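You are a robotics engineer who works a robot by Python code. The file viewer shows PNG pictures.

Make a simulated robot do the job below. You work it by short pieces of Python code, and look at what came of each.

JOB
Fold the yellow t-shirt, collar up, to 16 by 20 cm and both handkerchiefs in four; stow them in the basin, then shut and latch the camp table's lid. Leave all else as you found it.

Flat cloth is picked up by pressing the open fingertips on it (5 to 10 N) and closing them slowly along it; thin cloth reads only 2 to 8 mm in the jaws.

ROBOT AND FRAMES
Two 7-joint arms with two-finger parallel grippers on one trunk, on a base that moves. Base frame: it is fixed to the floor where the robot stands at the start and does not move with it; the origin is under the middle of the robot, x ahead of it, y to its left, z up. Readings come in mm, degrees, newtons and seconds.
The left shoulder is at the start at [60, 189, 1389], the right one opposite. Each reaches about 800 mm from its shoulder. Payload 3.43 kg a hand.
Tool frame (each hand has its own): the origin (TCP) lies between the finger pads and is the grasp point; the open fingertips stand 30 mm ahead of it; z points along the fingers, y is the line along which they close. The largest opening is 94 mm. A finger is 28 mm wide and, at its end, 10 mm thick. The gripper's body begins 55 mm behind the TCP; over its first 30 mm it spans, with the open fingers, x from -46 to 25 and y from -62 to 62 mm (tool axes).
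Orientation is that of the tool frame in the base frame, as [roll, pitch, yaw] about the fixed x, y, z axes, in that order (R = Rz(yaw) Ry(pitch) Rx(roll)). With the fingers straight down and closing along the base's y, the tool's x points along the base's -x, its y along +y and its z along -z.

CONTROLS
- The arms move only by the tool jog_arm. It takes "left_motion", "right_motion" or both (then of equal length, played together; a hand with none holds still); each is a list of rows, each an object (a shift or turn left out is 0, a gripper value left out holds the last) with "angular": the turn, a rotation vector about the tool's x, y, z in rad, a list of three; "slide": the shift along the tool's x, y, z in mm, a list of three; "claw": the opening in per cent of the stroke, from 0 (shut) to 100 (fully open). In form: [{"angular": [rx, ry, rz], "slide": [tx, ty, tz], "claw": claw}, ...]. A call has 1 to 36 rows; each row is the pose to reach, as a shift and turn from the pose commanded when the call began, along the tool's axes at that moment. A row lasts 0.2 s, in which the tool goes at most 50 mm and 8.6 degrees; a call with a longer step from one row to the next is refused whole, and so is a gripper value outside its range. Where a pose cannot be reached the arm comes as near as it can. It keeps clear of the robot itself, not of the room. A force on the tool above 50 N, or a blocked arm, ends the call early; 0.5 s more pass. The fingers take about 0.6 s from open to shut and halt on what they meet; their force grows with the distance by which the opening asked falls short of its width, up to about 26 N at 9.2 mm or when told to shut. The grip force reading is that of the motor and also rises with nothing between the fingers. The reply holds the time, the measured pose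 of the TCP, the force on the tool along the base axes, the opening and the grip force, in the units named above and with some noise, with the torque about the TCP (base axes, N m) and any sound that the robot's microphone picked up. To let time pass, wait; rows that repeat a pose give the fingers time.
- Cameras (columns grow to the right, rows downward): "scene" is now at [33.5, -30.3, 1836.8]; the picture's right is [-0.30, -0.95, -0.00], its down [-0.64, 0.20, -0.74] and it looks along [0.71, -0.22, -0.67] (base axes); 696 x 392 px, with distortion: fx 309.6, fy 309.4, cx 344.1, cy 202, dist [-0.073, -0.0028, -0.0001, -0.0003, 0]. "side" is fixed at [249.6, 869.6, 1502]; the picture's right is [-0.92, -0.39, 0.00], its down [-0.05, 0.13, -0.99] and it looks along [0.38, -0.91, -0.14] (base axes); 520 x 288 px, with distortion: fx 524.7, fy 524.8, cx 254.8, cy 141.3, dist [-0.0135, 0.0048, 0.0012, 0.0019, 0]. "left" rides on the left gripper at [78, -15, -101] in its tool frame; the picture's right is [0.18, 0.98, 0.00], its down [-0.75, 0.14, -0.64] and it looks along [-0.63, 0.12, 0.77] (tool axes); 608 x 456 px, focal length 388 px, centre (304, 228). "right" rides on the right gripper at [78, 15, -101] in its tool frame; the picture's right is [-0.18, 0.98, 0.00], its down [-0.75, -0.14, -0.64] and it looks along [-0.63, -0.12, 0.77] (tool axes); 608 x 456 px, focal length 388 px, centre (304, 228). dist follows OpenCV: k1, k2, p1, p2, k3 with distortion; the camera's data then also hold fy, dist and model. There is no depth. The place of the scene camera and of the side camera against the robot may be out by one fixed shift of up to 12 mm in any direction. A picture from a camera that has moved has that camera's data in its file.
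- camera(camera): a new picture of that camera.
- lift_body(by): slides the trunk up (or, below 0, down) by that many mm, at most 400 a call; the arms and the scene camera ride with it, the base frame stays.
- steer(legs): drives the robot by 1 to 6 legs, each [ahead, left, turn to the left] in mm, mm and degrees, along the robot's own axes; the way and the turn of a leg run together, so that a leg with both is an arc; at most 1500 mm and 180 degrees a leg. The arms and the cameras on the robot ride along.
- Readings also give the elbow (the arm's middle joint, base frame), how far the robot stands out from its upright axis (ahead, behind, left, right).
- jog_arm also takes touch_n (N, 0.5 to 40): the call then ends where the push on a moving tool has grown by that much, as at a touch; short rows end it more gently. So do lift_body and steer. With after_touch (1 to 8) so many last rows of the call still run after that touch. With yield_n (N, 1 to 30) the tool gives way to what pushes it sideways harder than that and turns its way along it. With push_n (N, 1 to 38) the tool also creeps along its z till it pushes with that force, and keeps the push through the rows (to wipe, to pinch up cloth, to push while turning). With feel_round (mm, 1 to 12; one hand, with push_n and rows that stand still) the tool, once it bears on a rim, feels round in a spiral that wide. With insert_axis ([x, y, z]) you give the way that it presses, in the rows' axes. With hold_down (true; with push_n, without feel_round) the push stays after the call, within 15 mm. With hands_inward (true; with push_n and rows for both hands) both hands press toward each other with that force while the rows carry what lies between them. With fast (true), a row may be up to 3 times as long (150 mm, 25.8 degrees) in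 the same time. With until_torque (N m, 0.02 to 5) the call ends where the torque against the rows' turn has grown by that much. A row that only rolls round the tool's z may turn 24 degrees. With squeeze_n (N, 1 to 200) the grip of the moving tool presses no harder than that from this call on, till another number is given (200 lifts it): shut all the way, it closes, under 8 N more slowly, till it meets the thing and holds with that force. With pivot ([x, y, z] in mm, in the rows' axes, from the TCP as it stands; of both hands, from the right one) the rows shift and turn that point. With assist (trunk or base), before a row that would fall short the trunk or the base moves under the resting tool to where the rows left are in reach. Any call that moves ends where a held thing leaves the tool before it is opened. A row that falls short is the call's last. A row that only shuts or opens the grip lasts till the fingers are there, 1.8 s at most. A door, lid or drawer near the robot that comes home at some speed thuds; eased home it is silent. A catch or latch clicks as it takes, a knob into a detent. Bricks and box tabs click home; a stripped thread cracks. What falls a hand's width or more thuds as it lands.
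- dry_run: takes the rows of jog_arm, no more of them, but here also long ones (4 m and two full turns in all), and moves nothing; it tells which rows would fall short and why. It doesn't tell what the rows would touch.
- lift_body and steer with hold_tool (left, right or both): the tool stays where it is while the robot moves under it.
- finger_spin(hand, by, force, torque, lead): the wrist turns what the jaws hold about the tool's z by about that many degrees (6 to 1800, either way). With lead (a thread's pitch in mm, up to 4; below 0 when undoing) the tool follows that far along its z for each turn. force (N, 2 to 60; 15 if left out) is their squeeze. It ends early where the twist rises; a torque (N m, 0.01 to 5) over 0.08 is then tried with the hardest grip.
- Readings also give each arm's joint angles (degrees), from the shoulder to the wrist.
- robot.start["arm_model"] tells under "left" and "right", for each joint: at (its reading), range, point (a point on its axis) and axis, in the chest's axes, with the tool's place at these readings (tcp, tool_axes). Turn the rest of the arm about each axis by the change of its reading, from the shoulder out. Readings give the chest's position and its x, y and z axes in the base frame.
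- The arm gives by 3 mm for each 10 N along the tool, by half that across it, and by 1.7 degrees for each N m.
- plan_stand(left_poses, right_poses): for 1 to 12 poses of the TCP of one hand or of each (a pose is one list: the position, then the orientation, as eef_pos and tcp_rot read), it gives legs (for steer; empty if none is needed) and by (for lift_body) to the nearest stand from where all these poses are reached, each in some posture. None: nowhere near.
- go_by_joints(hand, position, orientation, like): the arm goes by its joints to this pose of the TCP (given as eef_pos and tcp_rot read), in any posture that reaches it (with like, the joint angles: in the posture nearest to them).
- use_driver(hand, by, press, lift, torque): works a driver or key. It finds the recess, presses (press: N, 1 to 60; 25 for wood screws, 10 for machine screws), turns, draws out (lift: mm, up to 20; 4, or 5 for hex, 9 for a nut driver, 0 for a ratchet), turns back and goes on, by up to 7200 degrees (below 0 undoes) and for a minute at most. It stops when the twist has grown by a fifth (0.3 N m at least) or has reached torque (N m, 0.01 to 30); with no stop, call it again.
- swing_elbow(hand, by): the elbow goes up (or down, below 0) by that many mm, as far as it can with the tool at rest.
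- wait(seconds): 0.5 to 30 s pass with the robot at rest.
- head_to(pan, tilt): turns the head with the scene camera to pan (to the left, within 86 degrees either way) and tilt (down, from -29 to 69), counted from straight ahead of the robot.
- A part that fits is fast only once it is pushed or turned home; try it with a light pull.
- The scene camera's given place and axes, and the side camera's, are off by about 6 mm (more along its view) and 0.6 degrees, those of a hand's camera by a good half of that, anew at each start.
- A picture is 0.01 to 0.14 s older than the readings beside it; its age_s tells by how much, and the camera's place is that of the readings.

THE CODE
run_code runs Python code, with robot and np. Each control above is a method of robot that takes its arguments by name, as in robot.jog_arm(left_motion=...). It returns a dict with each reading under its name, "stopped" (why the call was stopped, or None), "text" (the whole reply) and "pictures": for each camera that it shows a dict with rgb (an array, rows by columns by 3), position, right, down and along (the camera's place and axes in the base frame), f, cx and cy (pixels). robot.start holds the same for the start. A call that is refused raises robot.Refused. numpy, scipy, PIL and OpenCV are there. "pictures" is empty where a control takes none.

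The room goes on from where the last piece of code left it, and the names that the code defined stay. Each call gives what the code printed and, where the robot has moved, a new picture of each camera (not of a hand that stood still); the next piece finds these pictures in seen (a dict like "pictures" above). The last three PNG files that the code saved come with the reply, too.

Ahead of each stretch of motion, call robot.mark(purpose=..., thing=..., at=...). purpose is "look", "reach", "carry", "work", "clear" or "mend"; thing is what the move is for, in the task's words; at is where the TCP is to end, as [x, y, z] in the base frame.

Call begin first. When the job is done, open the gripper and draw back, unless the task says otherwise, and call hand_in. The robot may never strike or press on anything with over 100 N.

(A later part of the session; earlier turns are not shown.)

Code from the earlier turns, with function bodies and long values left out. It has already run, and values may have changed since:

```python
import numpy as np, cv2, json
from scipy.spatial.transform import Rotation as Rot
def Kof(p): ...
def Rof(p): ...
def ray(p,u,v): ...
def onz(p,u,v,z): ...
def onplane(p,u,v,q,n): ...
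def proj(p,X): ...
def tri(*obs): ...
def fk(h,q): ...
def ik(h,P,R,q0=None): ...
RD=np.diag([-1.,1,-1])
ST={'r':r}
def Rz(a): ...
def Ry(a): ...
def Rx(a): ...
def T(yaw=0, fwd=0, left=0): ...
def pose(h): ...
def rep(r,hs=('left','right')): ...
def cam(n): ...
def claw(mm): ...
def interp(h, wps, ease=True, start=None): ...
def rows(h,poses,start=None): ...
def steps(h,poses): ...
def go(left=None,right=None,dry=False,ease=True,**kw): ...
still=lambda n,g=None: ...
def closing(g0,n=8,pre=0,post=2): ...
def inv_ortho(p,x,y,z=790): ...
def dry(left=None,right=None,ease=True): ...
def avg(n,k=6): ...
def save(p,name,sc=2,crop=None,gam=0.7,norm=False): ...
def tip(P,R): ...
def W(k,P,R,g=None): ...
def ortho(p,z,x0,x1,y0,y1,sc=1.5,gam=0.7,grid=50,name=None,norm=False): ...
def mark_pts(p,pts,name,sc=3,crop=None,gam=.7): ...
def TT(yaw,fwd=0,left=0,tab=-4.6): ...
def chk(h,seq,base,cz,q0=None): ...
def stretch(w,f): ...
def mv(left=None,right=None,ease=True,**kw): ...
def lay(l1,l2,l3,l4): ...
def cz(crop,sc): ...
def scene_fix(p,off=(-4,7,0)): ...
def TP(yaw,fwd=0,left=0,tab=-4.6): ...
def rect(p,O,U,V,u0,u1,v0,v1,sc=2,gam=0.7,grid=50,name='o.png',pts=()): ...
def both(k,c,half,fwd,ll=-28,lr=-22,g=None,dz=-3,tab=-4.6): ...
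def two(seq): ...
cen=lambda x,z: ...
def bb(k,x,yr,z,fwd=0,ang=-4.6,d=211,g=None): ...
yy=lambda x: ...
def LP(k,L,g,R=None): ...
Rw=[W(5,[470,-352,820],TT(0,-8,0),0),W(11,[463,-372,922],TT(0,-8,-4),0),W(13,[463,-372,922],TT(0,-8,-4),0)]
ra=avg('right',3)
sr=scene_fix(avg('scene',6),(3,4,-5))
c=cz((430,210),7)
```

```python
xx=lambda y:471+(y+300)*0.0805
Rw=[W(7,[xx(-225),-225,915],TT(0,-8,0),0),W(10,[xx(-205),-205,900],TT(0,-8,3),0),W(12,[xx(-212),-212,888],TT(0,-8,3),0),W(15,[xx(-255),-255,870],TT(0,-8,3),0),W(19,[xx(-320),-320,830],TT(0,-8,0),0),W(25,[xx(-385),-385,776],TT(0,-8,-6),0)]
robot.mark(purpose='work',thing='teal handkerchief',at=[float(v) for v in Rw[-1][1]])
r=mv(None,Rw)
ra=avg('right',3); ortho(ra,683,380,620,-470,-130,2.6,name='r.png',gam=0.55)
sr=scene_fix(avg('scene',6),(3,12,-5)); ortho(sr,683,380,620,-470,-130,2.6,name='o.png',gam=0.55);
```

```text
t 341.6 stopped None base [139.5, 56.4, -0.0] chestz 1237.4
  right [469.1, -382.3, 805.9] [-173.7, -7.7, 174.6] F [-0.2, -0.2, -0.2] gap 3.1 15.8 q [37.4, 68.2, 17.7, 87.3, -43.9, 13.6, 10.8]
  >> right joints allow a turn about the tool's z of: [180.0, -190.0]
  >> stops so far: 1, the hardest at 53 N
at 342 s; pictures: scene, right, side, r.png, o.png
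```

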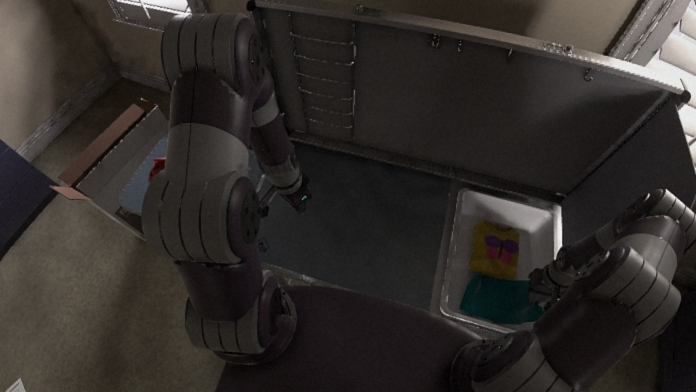

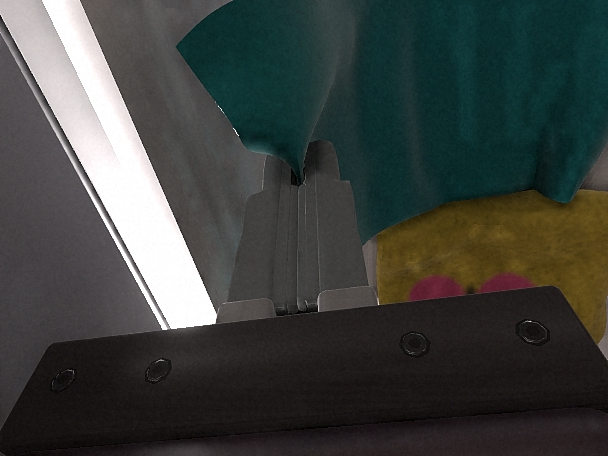

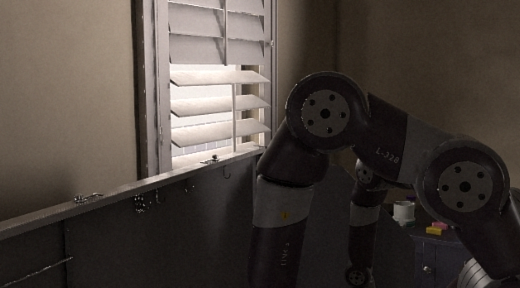

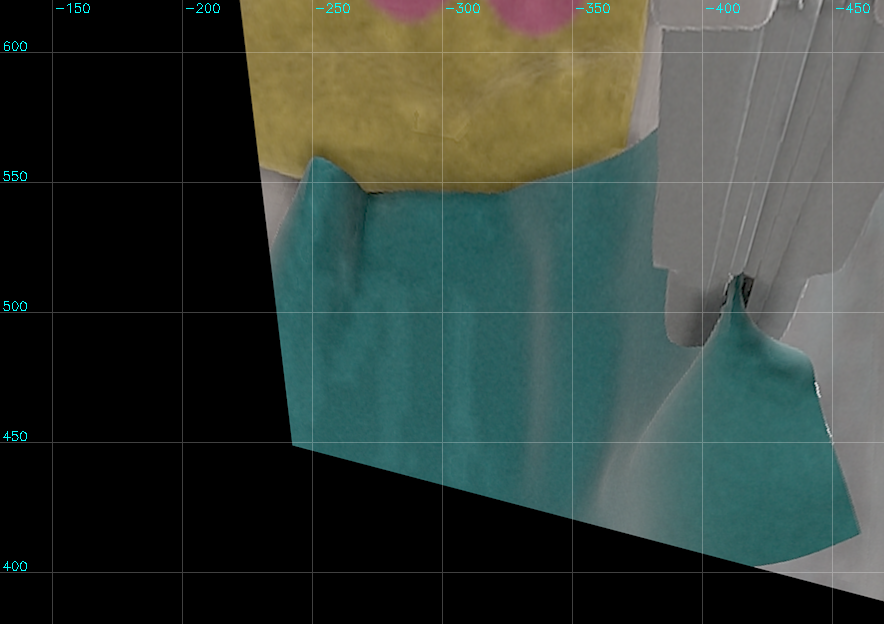

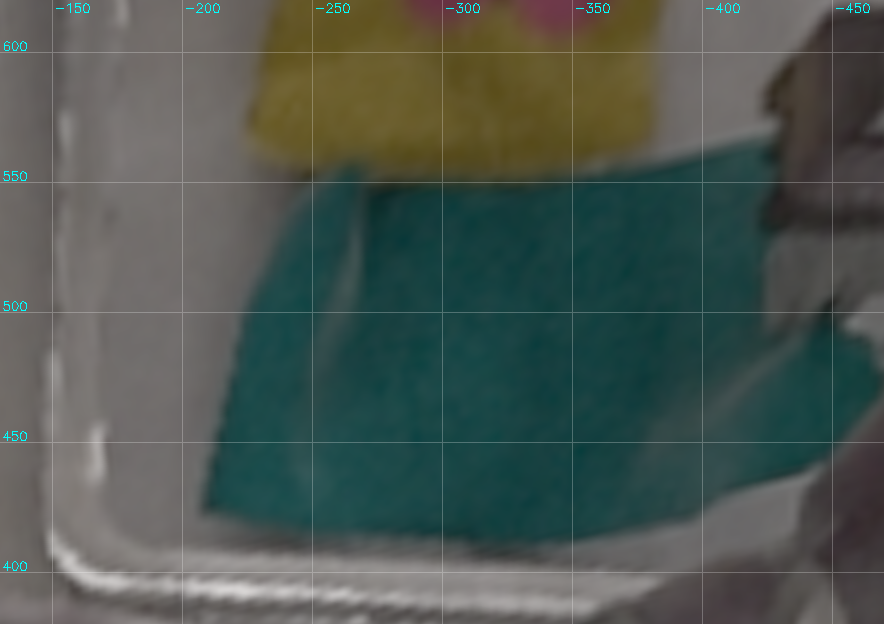

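```python
Rw=[W(4,[468,-345,768],TT(0,-8,-12),0),W(8,[473,-305,742],TT(0,-8,-20),0),W(11,[477,-279,716],TT(0,-8,-25),0),W(14,[478,-268,701],TT(0,-8,-26),0)]
r=mv(None,Rw,touch_n=6)
ra=avg('right',3); ortho(ra,686,380,620,-420,-130,2.6,name='r.png',gam=0.55)
sr=scene_fix(avg('scene',6),(3,12,-5)); ortho(sr,686,380,620,-420,-130,2.6,name='o.png',gam=0.55);
```

```text
t 348.4 stopped None base [139.5, 56.4, -0.0] chestz 1237.2
  right [483.6, -255.3, 728.4] [-153.9, -7.3, 172.1] F [-0.3, 0.1, -0.1] gap 3.1 15.6 q [6.3, 71.2, 48.2, 57.6, -68.7, 27.9, 67.9]
  >> right joints allow a turn about the tool's z of: [130.0, -260.0]
  >> stops so far: 1, the hardest at 53 N
at 348 s; pictures: scene, right, side, r.png, o.png
```

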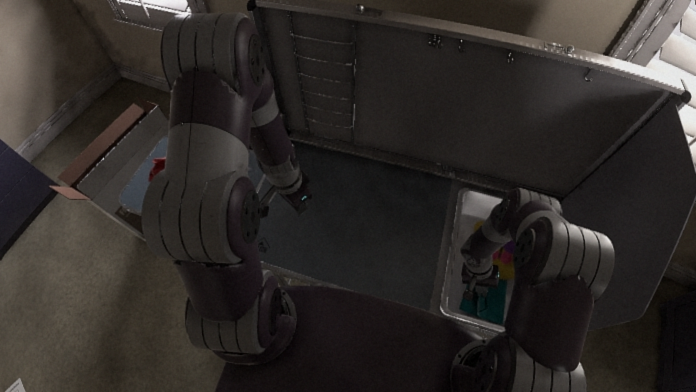

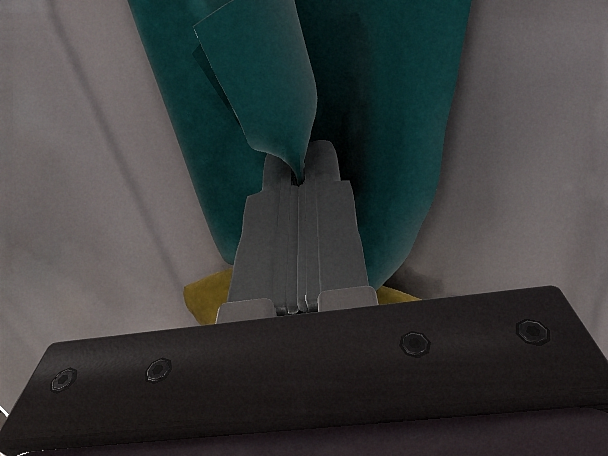

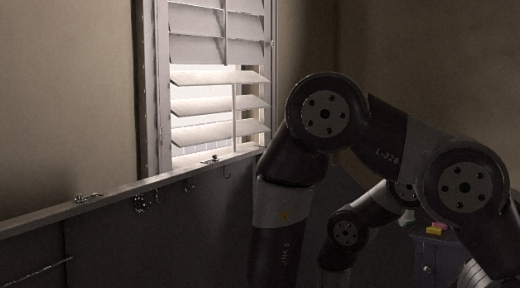

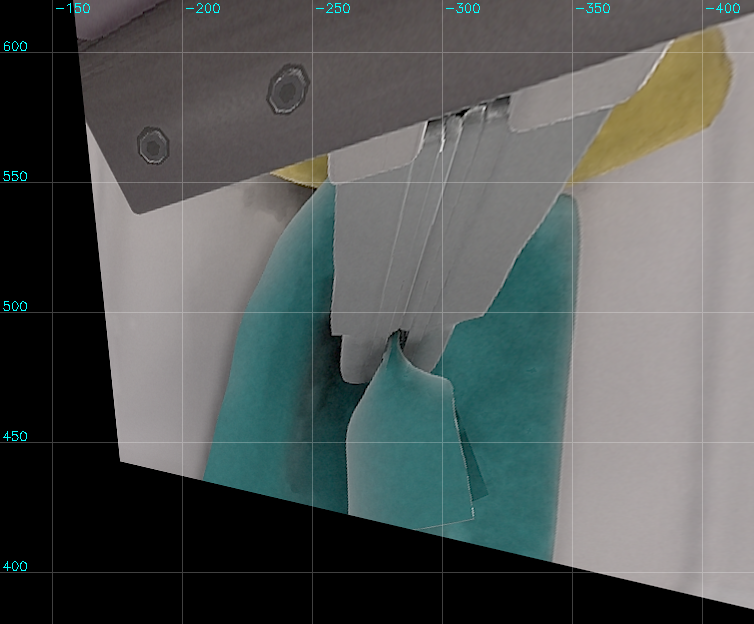

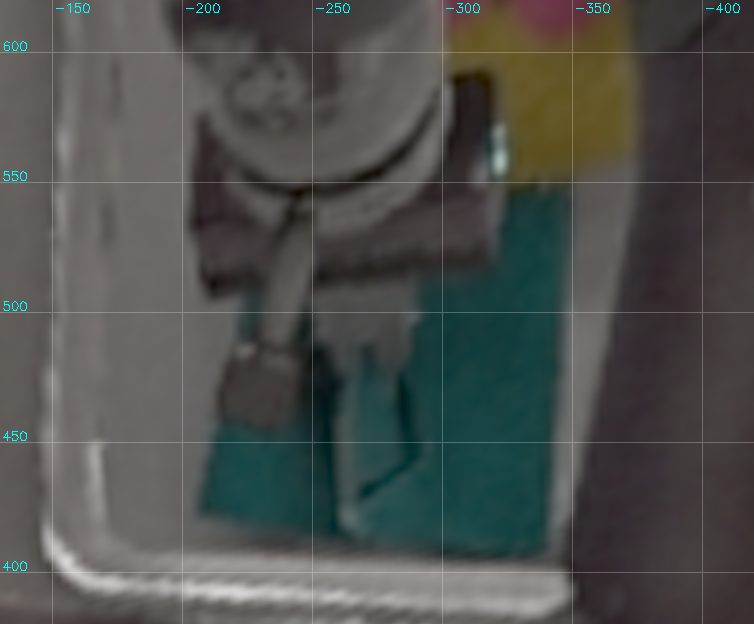

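```python
Rw=[W(3,[478,-268,703],TT(0,-8,-26),13),W(4,[478,-268,703],TT(0,-8,-26),13),W(8,[480,-250,705],TT(0,-8,-14),13),W(12,[482,-226,706],TT(0,-8,-2),13),W(16,[482,-220,760],TT(0,-6,0),13),W(22,[490,-255,850],TT(0,0,0),20)]
robot.mark(purpose='clear',thing='teal handkerchief',at=[float(v) for v in Rw[-1][1]])
r=mv(None,Rw)
ra=avg('right',3); ortho(ra,688,380,620,-420,-130,2.6,name='r.png',gam=0.55)
sr=scene_fix(avg('scene',6),(3,12,-5)); ortho(sr,688,380,620,-420,-130,2.6,name='o.png',gam=0.55);
```

```text
t 353.4 stopped None base [139.5, 56.4, -0.0] chestz 1237.2
  right [489.9, -254.1, 879.9] [-179.8, -0.2, 175.2] F [-0.3, -0.2, -0.4] gap 18.9 0.0 q [22.4, 46.7, 27.4, 105.7, -46.9, 0.3, 29.2]
  >> right joints allow a turn about the tool's z of: [350.0, -310.0]
  >> stops so far: 1, the hardest at 53 N
at 353 s; pictures: scene, right, side, r.png, o.png
```

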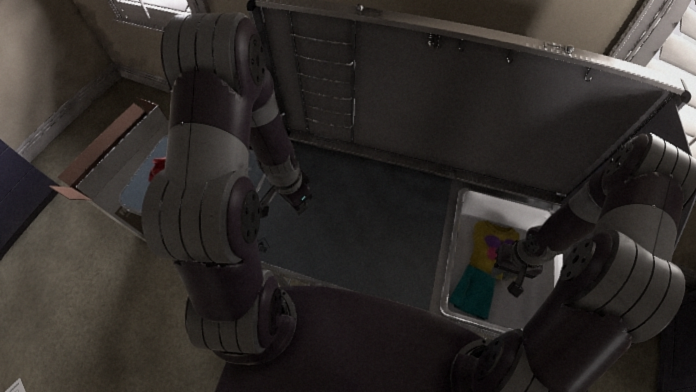

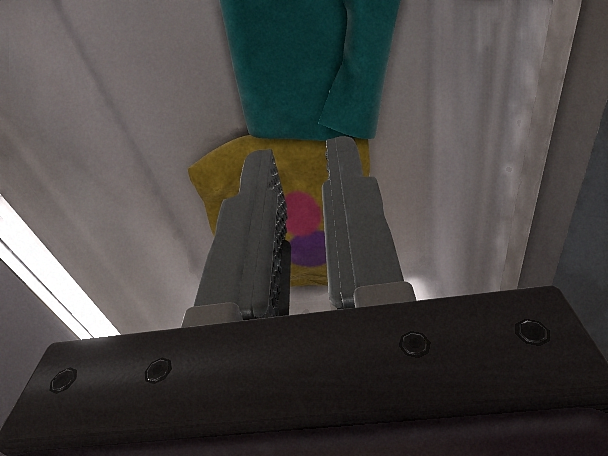

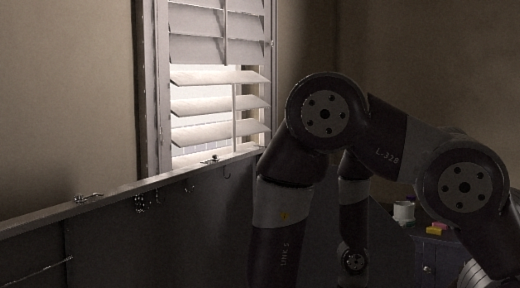

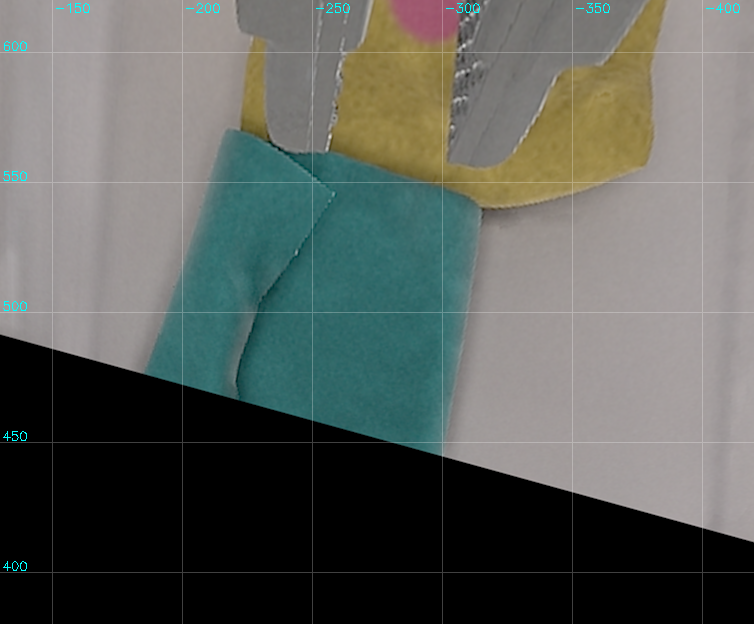

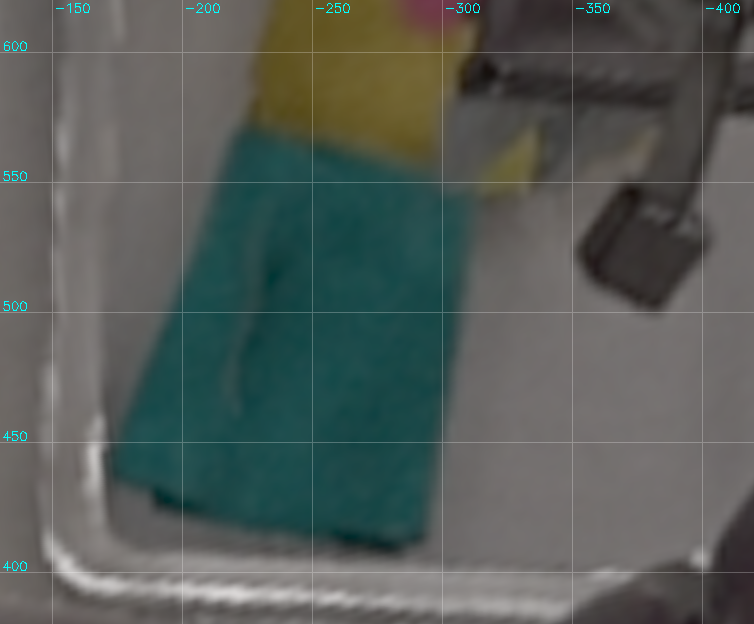

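```python
Rp=T(-9.7,-3,0)
Rw=[W(7,[478,-296,735],Rp,42),W(11,[478,-299,689],Rp,42)]
robot.mark(purpose='mend',thing='teal handkerchief',at=[478,-299,710])
r=mv(None,Rw)
ra=avg('right',3); save(ra,'r.png',1.6,gam=0.6); ortho(ra,686,420,560,-360,-230,4,name='o.png',gam=0.55);
```

```text
t 356.1 stopped None base [139.5, 56.4, -0.0] chestz 1237.2
  right [479.9, -299.3, 718.4] [-179.4, -2.8, 170.2] F [0.0, 0.2, 0.0] gap 41.9 0.0 q [29.6, 79.5, 24.0, 77.3, -45.5, 2.1, 25.6]
  >> right joints allow a turn about the tool's z of: [180.0, -300.0]
  >> stops so far: 1, the hardest at 53 N
at 356 s; pictures: scene, right, side, r.png, o.png
```

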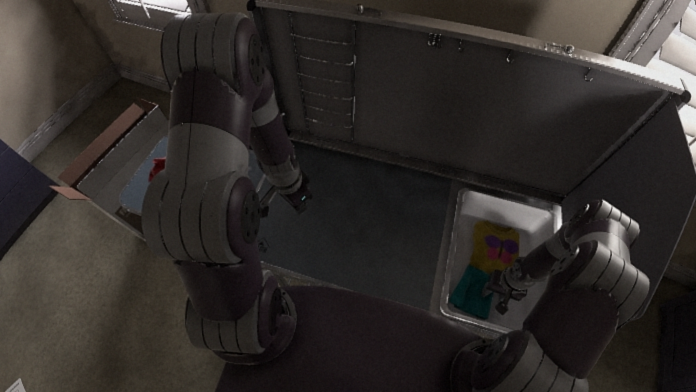

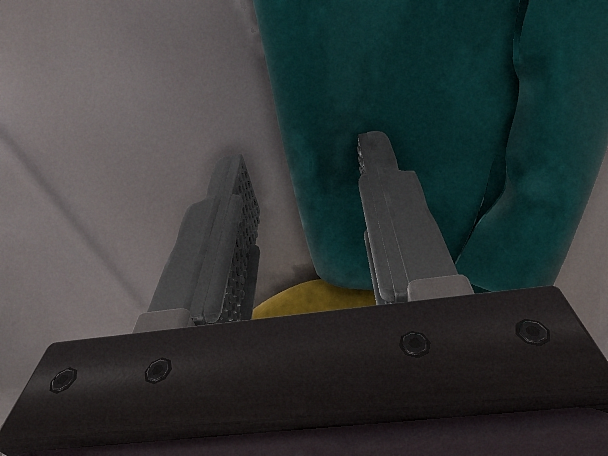

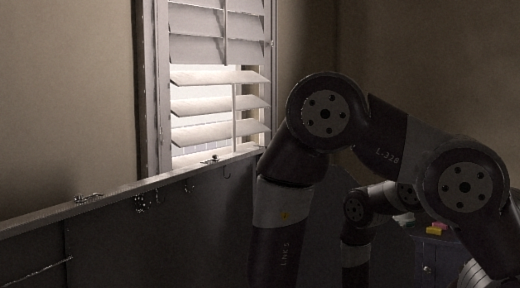

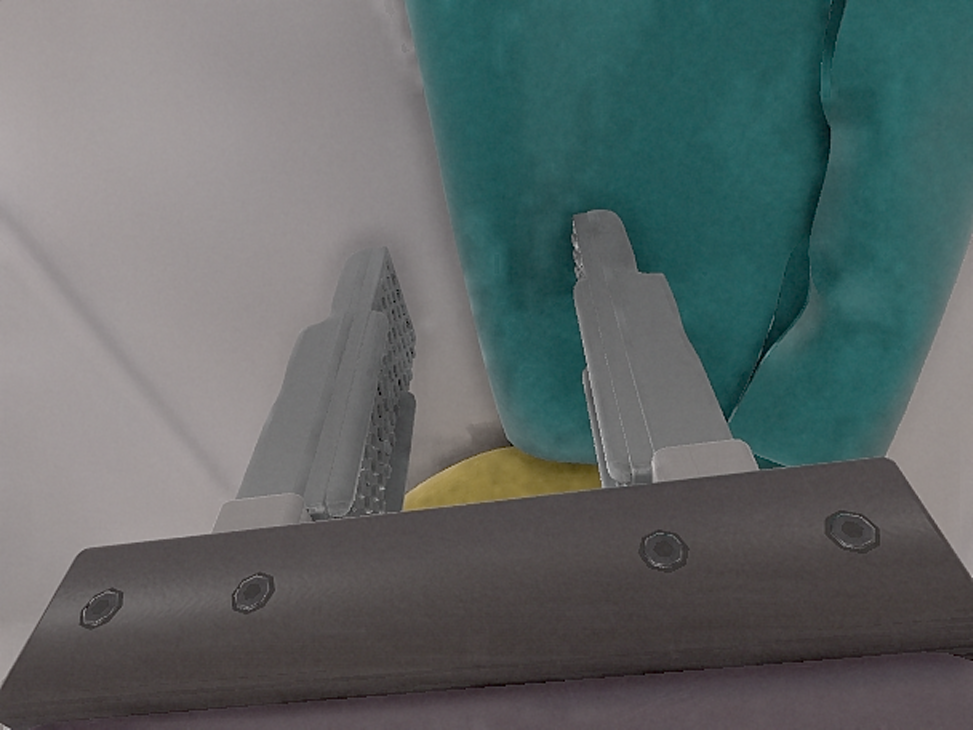

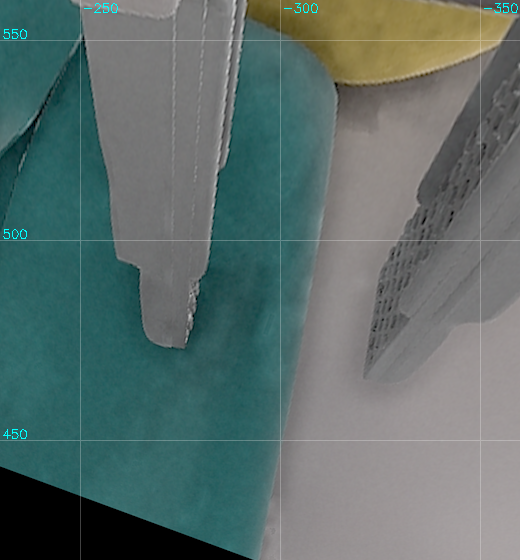

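```python
r=rep(robot.jog_arm(right_motion=closing(42,8,5,3),push_n=4,squeeze_n=16),['right'])
ra=avg('right',3); save(ra,'a.png',1.6,gam=0.6)
PR,RR=pose('right')
Rw=[W(5,[480,-285,735],Rp,0),W(11,[482,-255,850],TT(0,0,0),0),W(15,[484,-235,900],TT(0,0,0),0),W(17,[484,-235,900],TT(0,0,0),0)]
r=mv(None,Rw)
ra=avg('right',3); save(ra,'r.png',1.6,gam=0.6)
sr=scene_fix(avg('scene',6),(3,12,-5)); save(sr,'s.png',7,crop=(410,210,570,340),gam=0.55)
```

```text
t 359.4 stopped None base [139.5, 56.4, -0.0] chestz 1237.1
  right [480.3, -299.6, 709.1] [-179.7, -2.7, 170.1] F [-0.6, -0.7, 3.4] gap 1.9 15.1 q [29.8, 83.1, 20.3, 77.7, -44.8, 1.7, 24.8]
  >> right joints allow a turn about the tool's z of: [180.0, -300.0]
  >> stops so far: 1, the hardest at 53 N
t 363.5 stopped None base [139.5, 56.4, -0.0] chestz 1237.1
  right [482.5, -234.3, 927.4] [-179.7, -0.1, 175.6] F [-0.2, -0.2, 0.0] gap 1.9 15.7 q [19.3, 42.6, 17.3, 119.7, -41.8, 0.4, 26.8]
  >> right joints allow a turn about the tool's z of: [350.0, -320.0]
  >> stops so far: 1, the hardest at 53 N
at 365 s; pictures: scene, right, side, a.png, r.png, s.png
```

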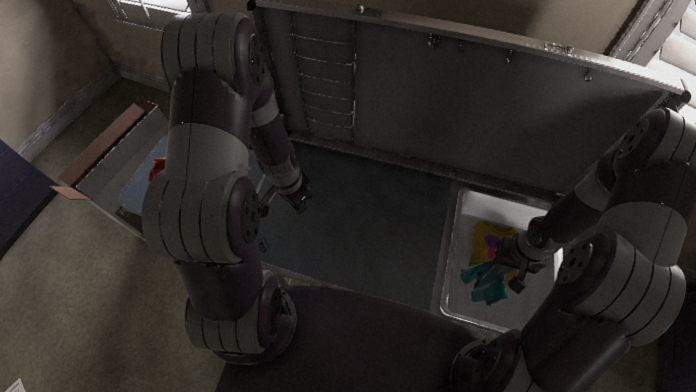

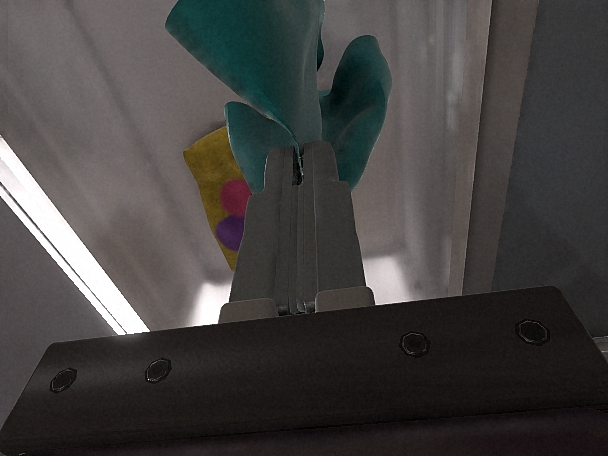

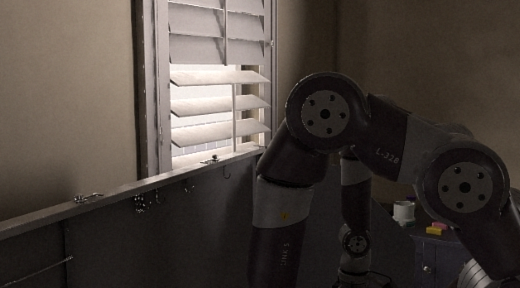

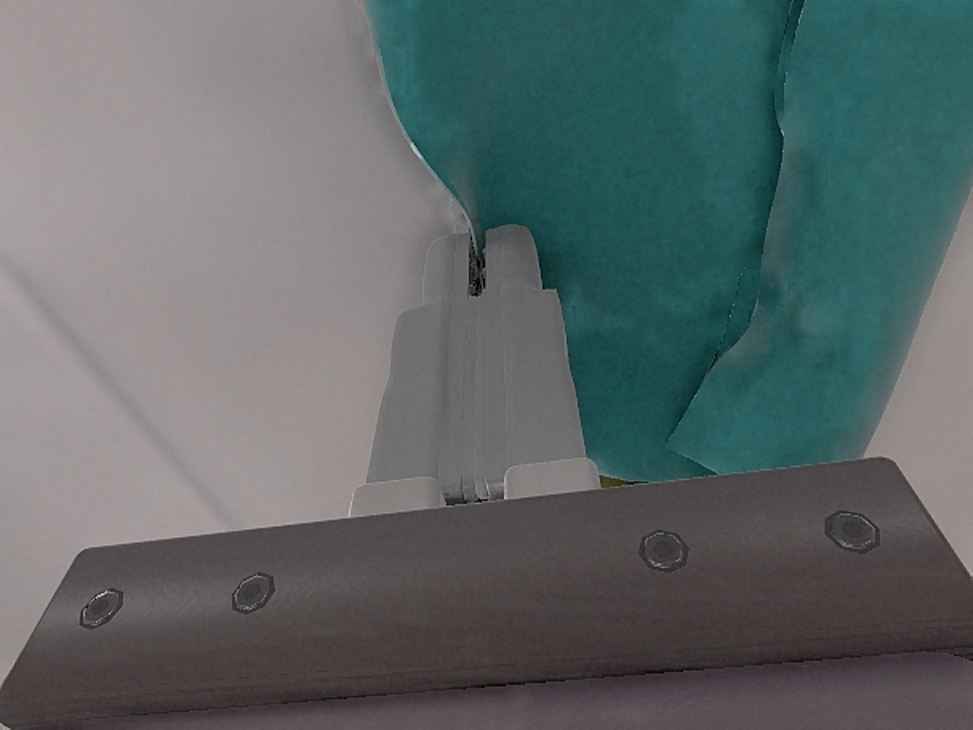

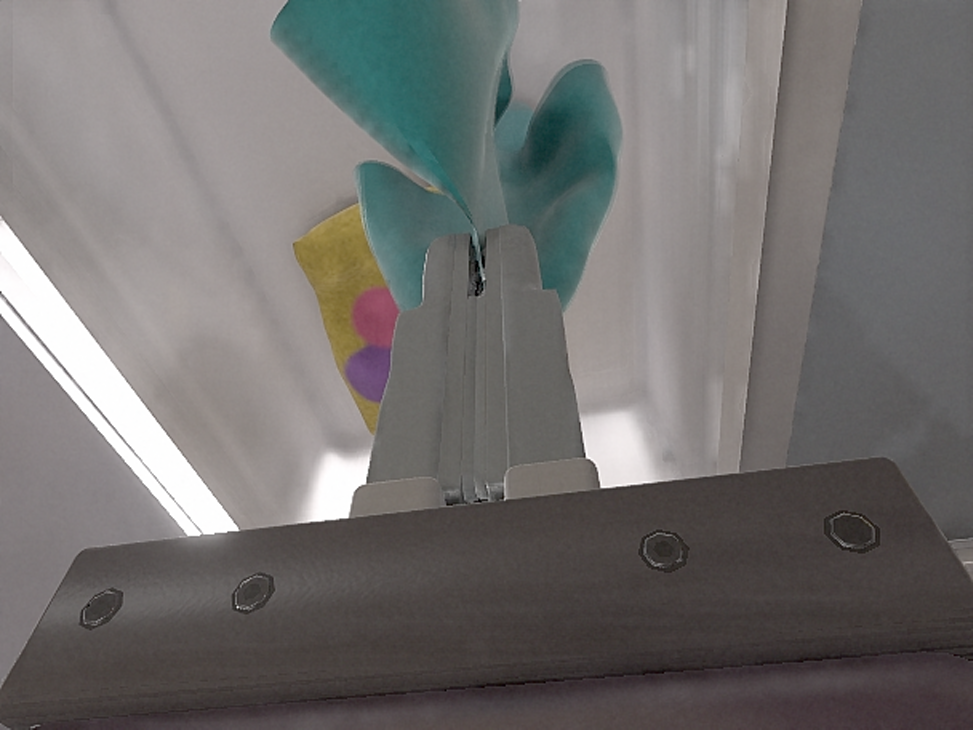

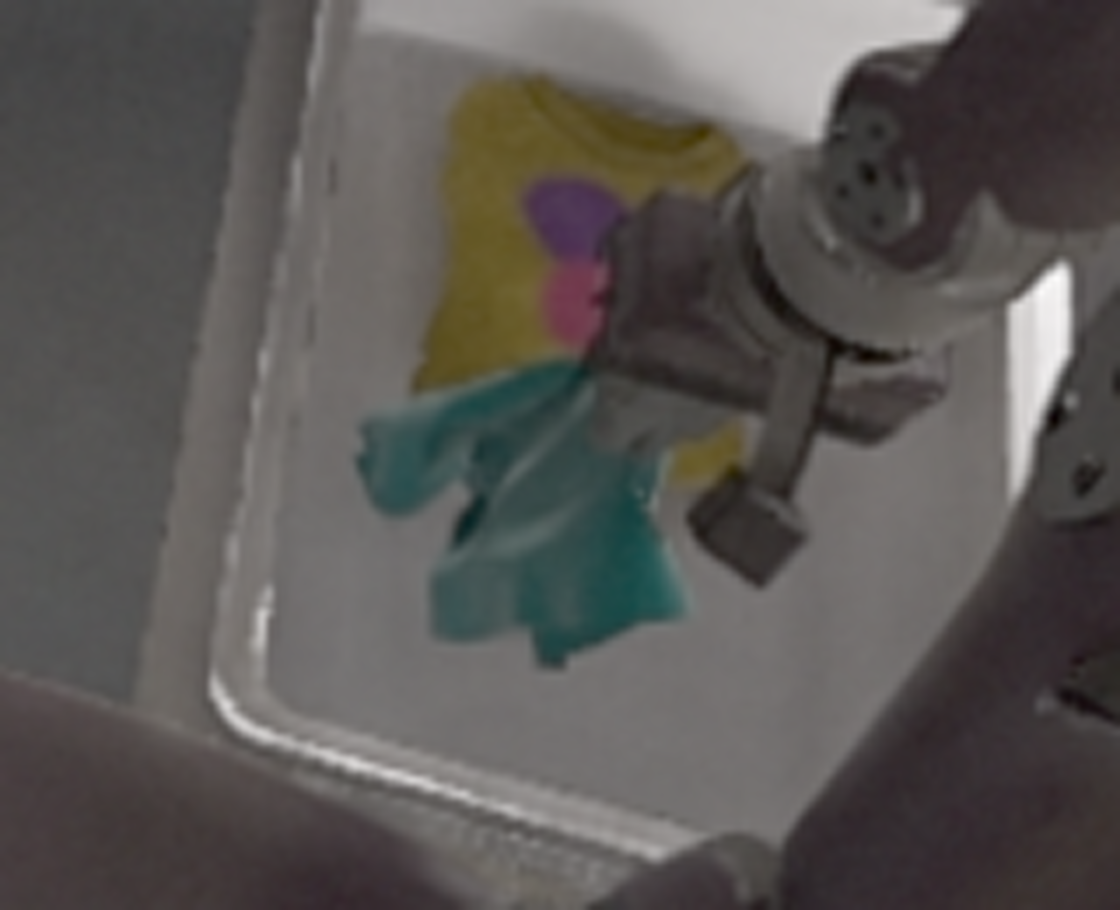

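```python
def RP(az,pitch,roll=0): return Rz(az)@Ry(-pitch)@RD@Rz(roll)
Rw=[W(6,[495,-225,1080],TT(0,8,3),0),W(11,[560,-110,1200],TT(0,18,10),0),W(20,[610,-10,1240],T(5,25,14),0)]
Lw=[W(8,[480,270,985],RP(-35,45),30),W(20,[440,175,1010],RP(-45,95),34)]
print(dry(Lw,Rw))
```

```text
left hand would fall short: row 11, 12, 13, 14, 15, 16, 17, 18, 19, 20 (row 11: joint 2, 3, 6, 7 at its end (1 is at the shoulder); short by 9.0 mm and 5.0 degrees; another posture of the arm reaches the last pose; with assist the robot looks for a place from which the rows are in reach)
right hand would fall short: row 5, 6, 7, 11, 12, 13, 14, 15, 16, 17, 18, 19, 20 (row 5: joint 5 at its end (1 is at the shoulder); short by 41.0 mm and 2.0 degrees; another posture of the arm reaches the last pose; with assist the robot looks for a place from which the rows are in reach)
False
at 365 s; pictures: scene, side
```

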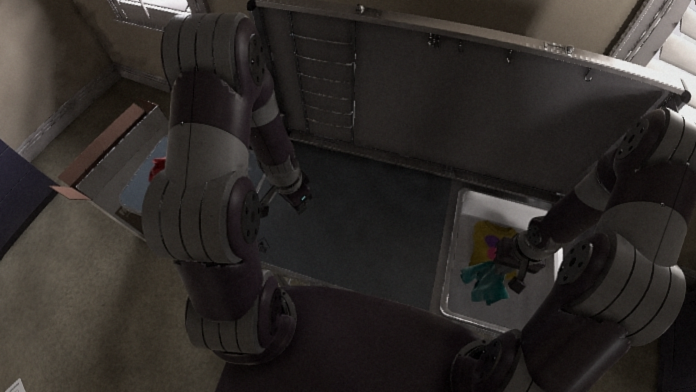

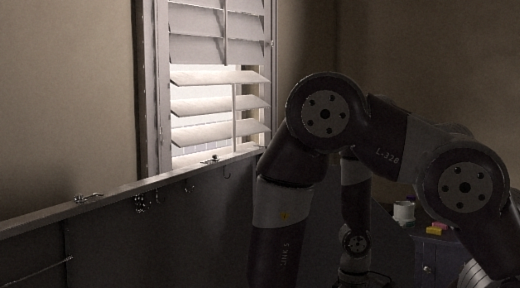

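```python
Rw=[W(6,[505,-225,1075],TT(0,0,0),0),W(12,[580,-140,1180],T(0,14,0),0),W(20,[650,-60,1235],T(5,28,4),0)]
print('R',dry(None,Rw))
for P,pt in[([560,40,990],80),([560,40,990],70),([575,20,990],85)]:
    Lw=[W(8,[520,235,985],RP(-12,28,-18),30),W(20,P,RP(-32,pt),34)]
    print(P,pt,dry(Lw,Rw))
```

```text
R True
left hand would fall short: row 11, 12, 13, 14, 15, 16, 17, 18, 19, 20 (row 11: joint 2, 5 at its end (1 is at the shoulder); short by 11.0 mm and 3.0 degrees; another posture of the arm reaches the last pose; with assist the robot looks for a place from which the rows are in reach)
[560, 40, 990] 80 False
left hand would fall short: row 11, 12, 13, 14, 15, 16, 17, 18, 19, 20 (row 11: joint 2, 5 at its end (1 is at the shoulder); short by 9.0 mm and 2.0 degrees; another posture of the arm reaches the last pose; with assist the robot looks for a place from which the rows are in reach)
[560, 40, 990] 70 False
left hand would fall short: row 11, 12, 13, 14, 15, 16, 17, 18, 19, 20 (row 11: joint 2, 5 at its end (1 is at the shoulder); short by 12.0 mm and 3.0 degrees; another posture of the arm reaches the last pose; with assist the robot looks for a place from which the rows are in reach)
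[575, 20, 990] 85 False
at 365 s; pictures: scene, side
```

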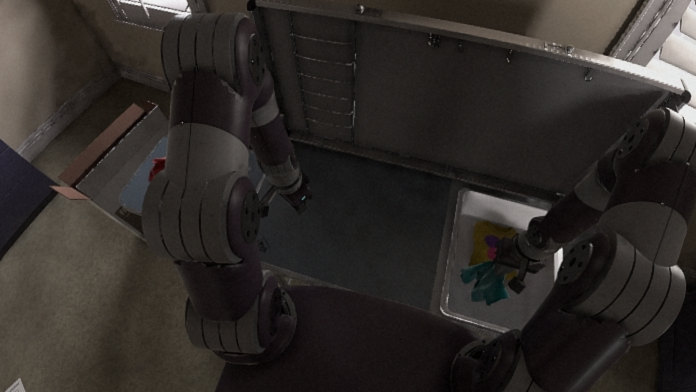

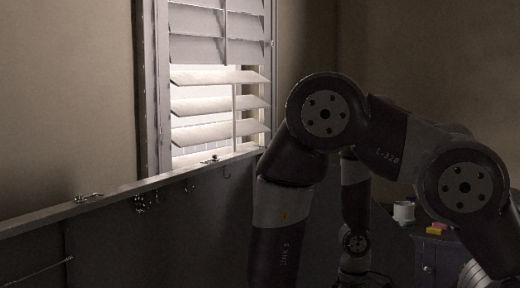

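```python
def shoulder(h):
    r=ST['r']; c=np.array(r['chest position']); A=np.array(r['chest axes'])
    return c+59*A[0]+(189 if h=='left' else -188)*A[1]
def azim(h,P):
    d=np.array(P,float)-shoulder(h); return np.degrees(np.arctan2(d[1],d[0]))
def IP(h,k,P,pitch,roll=0,g=None): return W(k,P,RP(azim(h,P),pitch,roll),g)
PL,RL=pose('left'); print(Rot.from_matrix(RP(azim('left',PL),4.5).T@RL).as_rotvec(degrees=True))
Lw=[IP('left',4,[515,275,965],12,36,30),IP('left',10,[545,180,975],38,20,32),IP('left',20,[555,55,985],78,0,34)]
ok=dry(Lw,Rw); print(ok)
if ok:
    robot.mark(purpose='mend',thing='teal handkerchief',at=[float(v) for v in Rw[-1][1]])
    r=mv(Lw,Rw); robot.wait(seconds=0.8)
    la=avg('left',3); save(la,'l.png',2,gam=0.6)
    sa=scene_fix(avg('scene',6),(-3,9,0)); save(sa,'s.png',4,crop=(340,60,600,260),gam=0.55)
```

```text
[ 1.  -0.4 40.7]
True
t 370.1 stopped None base [139.5, 56.4, -0.0] chestz 1231.9
  left [529.4, 68.6, 990.6] [179.5, 78.1, 151.2] F [0.2, 0.9, 0.3] gap 33.5 0.0 q [-27.7, 20.5, 85.1, 87.6, -0.5, -91.3, -0.2]
  right [636.1, -62.6, 1262.1] [178.1, 28.3, -176.7] F [-0.2, -0.1, -0.3] gap 1.9 15.3 q [-10.0, 22.8, -25.8, 120.8, -2.3, 33.9, 7.7]
  >> left joints allow a turn about the tool's z of: [170.0, -170.0]
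  >> right joints allow a turn about the tool's z of: [160.0, -180.0]
  >> stops so far: 1, the hardest at 53 N
at 371 s; pictures: scene, right, left, side, l.png, s.png
```

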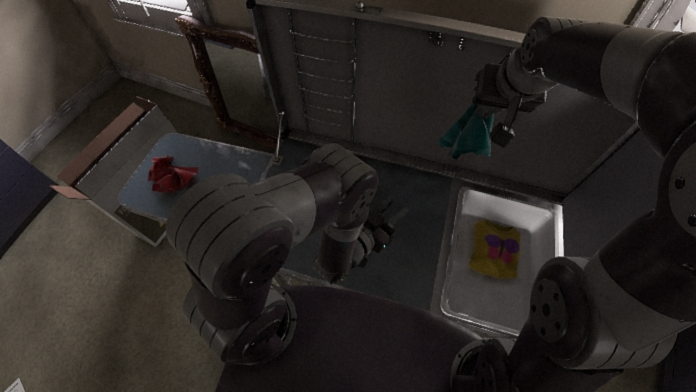

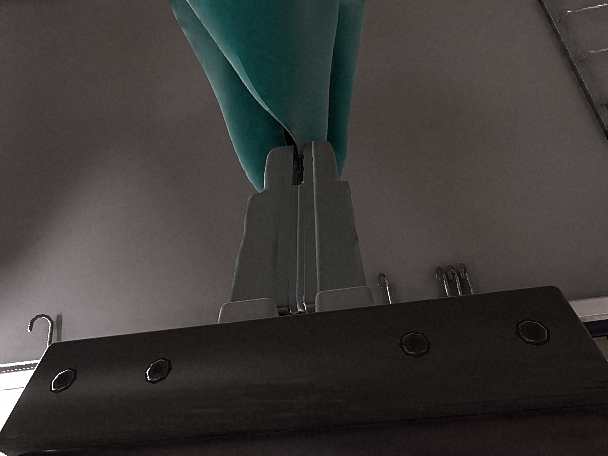

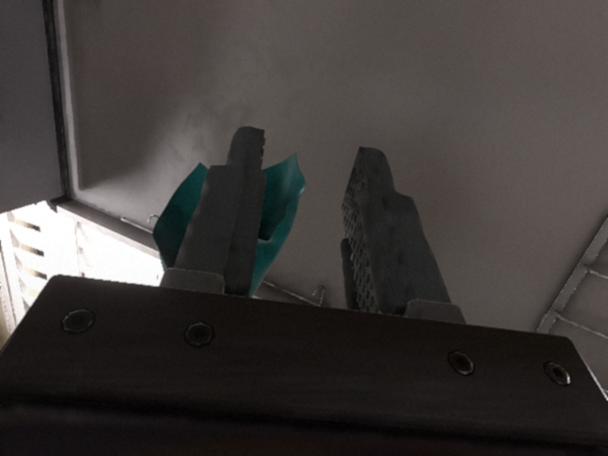

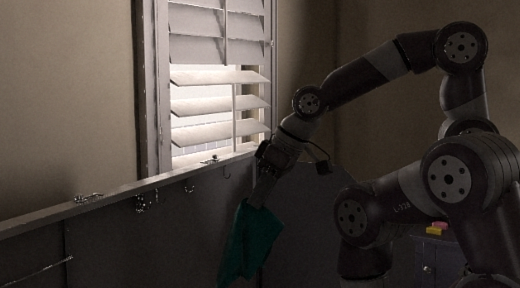

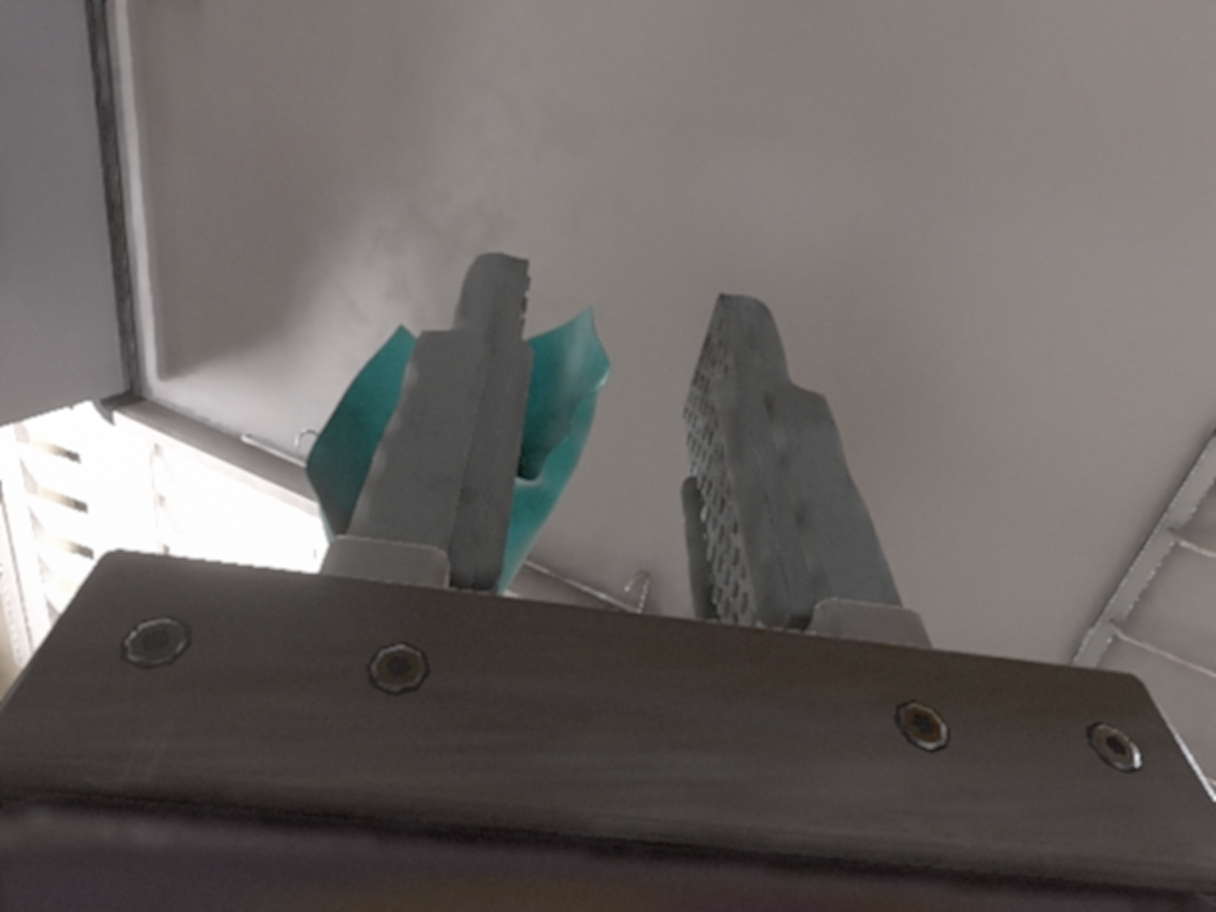

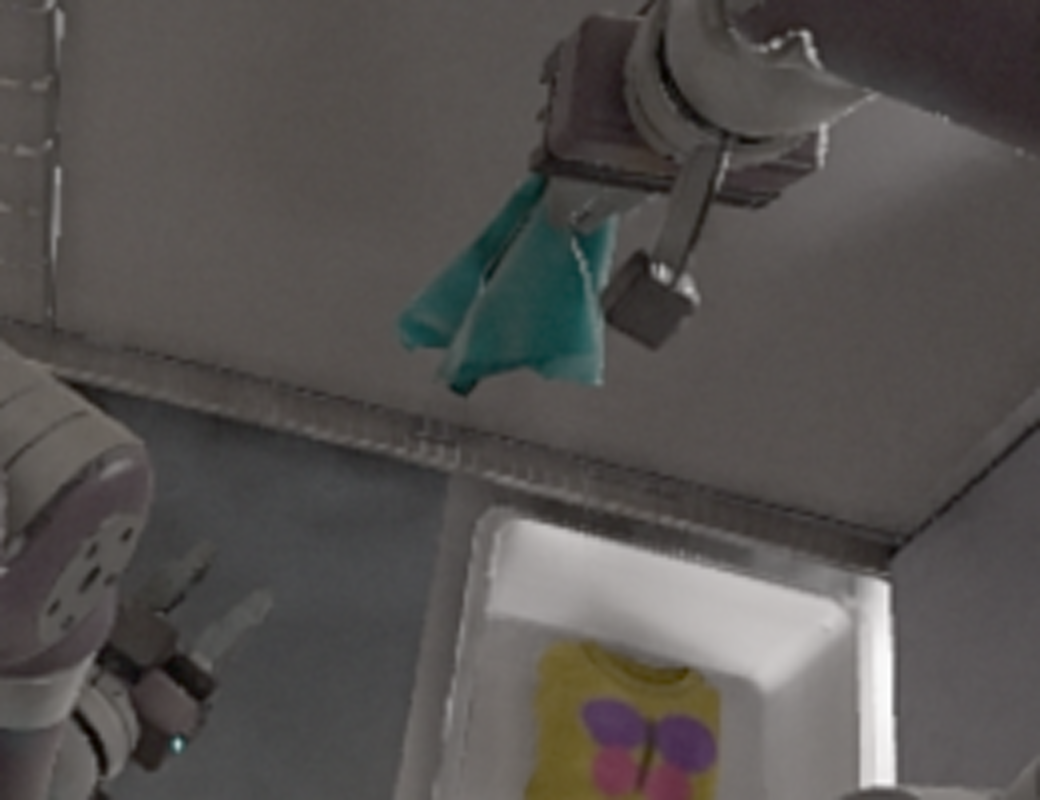

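```python
la=avg('left',8); sd=avg('side',8); sa=scene_fix(avg('scene',10),(-3,9,0))
save(la,'l.png',6,crop=(145,135,325,305),gam=0.5)
save(sa,'s.png',14,crop=(432,95,502,165),gam=0.5)
save(sd,'d.png',9,crop=(200,185,300,288),gam=0.45)
for uv in[(295,154),(201,163)]:
    d=ray(la,*uv); o=np.array(la['position'])
    for t in(200,240,280,320,360):
        X=o+t*d/np.linalg.norm(d); print(uv,np.round(X),np.round((proj(sa,X)[0]-[432,95])*14),np.round((proj(sd,X)[0]-[200,185])*9))
```

```text
(295, 154) [[422. 111. 936.]
 [422. 111. 935.]
 [422. 111. 936.]
 ...
 [422. 111. 935.]
 [422. 111. 936.]
 [422. 111. 935.]] [-985. 2212.] [1259. 2165.]
(295, 154) [[422. 111. 936.]
 [422. 111. 935.]
 [422. 111. 936.]
 ...
 [422. 111. 935.]
 [422. 111. 936.]
 [422. 111. 935.]] [-985. 2212.] [1259. 2165.]
(295, 154) [[422. 111. 936.]
 [422. 111. 935.]
 [422. 111. 936.]
 ...
 [422. 111. 935.]
 [422. 111. 936.]
 [422. 111. 935.]] [-985. 2212.] [1259. 2165.]
(295, 154) [[422. 111. 936.]
 [422. 111. 935.]
 [422. 111. 936.]
 ...
 [422. 111. 935.]
 [422. 111. 936.]
 [422. 111. 935.]] [-985. 2212.] [1259. 2165.]
(295, 154) [[422. 111. 936.]
 [422. 111. 935.]
 [422. 111. 936.]
 ...
 [422. 111. 935.]
 [422. 111. 936.]
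 [422. 111. 935.]] [-985. 2212.] [1259. 2165.]
(201, 163) [[422. 111. 936.]
 [422. 111. 935.]
 [422. 111. 936.]
 ...
 [422. 111. 935.]
 [422. 111. 936.]
 [422. 111. 935.]] [-985. 2212.] [1259. 2165.]
(201, 163) [[422. 111. 936.]
 [422. 111. 935.]
 [422. 111. 936.]
 ...
 [422. 111. 935.]
 [422. 111. 936.]
 [422. 111. 935.]] [-985. 2212.] [1259. 2165.]
(201, 163) [[422. 111. 936.]
 [422. 111. 935.]
 [422. 111. 936.]
 ...
 [422. 111. 935.]
 [422. 111. 936.]
 [422. 111. 935.]] [-985. 2212.] [1259. 2165.]
(201, 163) [[422. 111. 936.]
 [422. 111. 935.]
 [422. 111. 936.]
 ...
 [422. 111. 935.]
 [422. 111. 936.]
 [422. 111. 935.]] [-985. 2212.] [1259. 2165.]
(201, 163) [[422. 111. 936.]
 [422. 111. 935.]
 [422. 111. 936.]
 ...
 [422. 111. 935.]
 [422. 111. 936.]
 [422. 111. 935.]] [-985. 2212.] [1259. 2165.]
at 371 s; pictures: l.png, s.png, d.png
```

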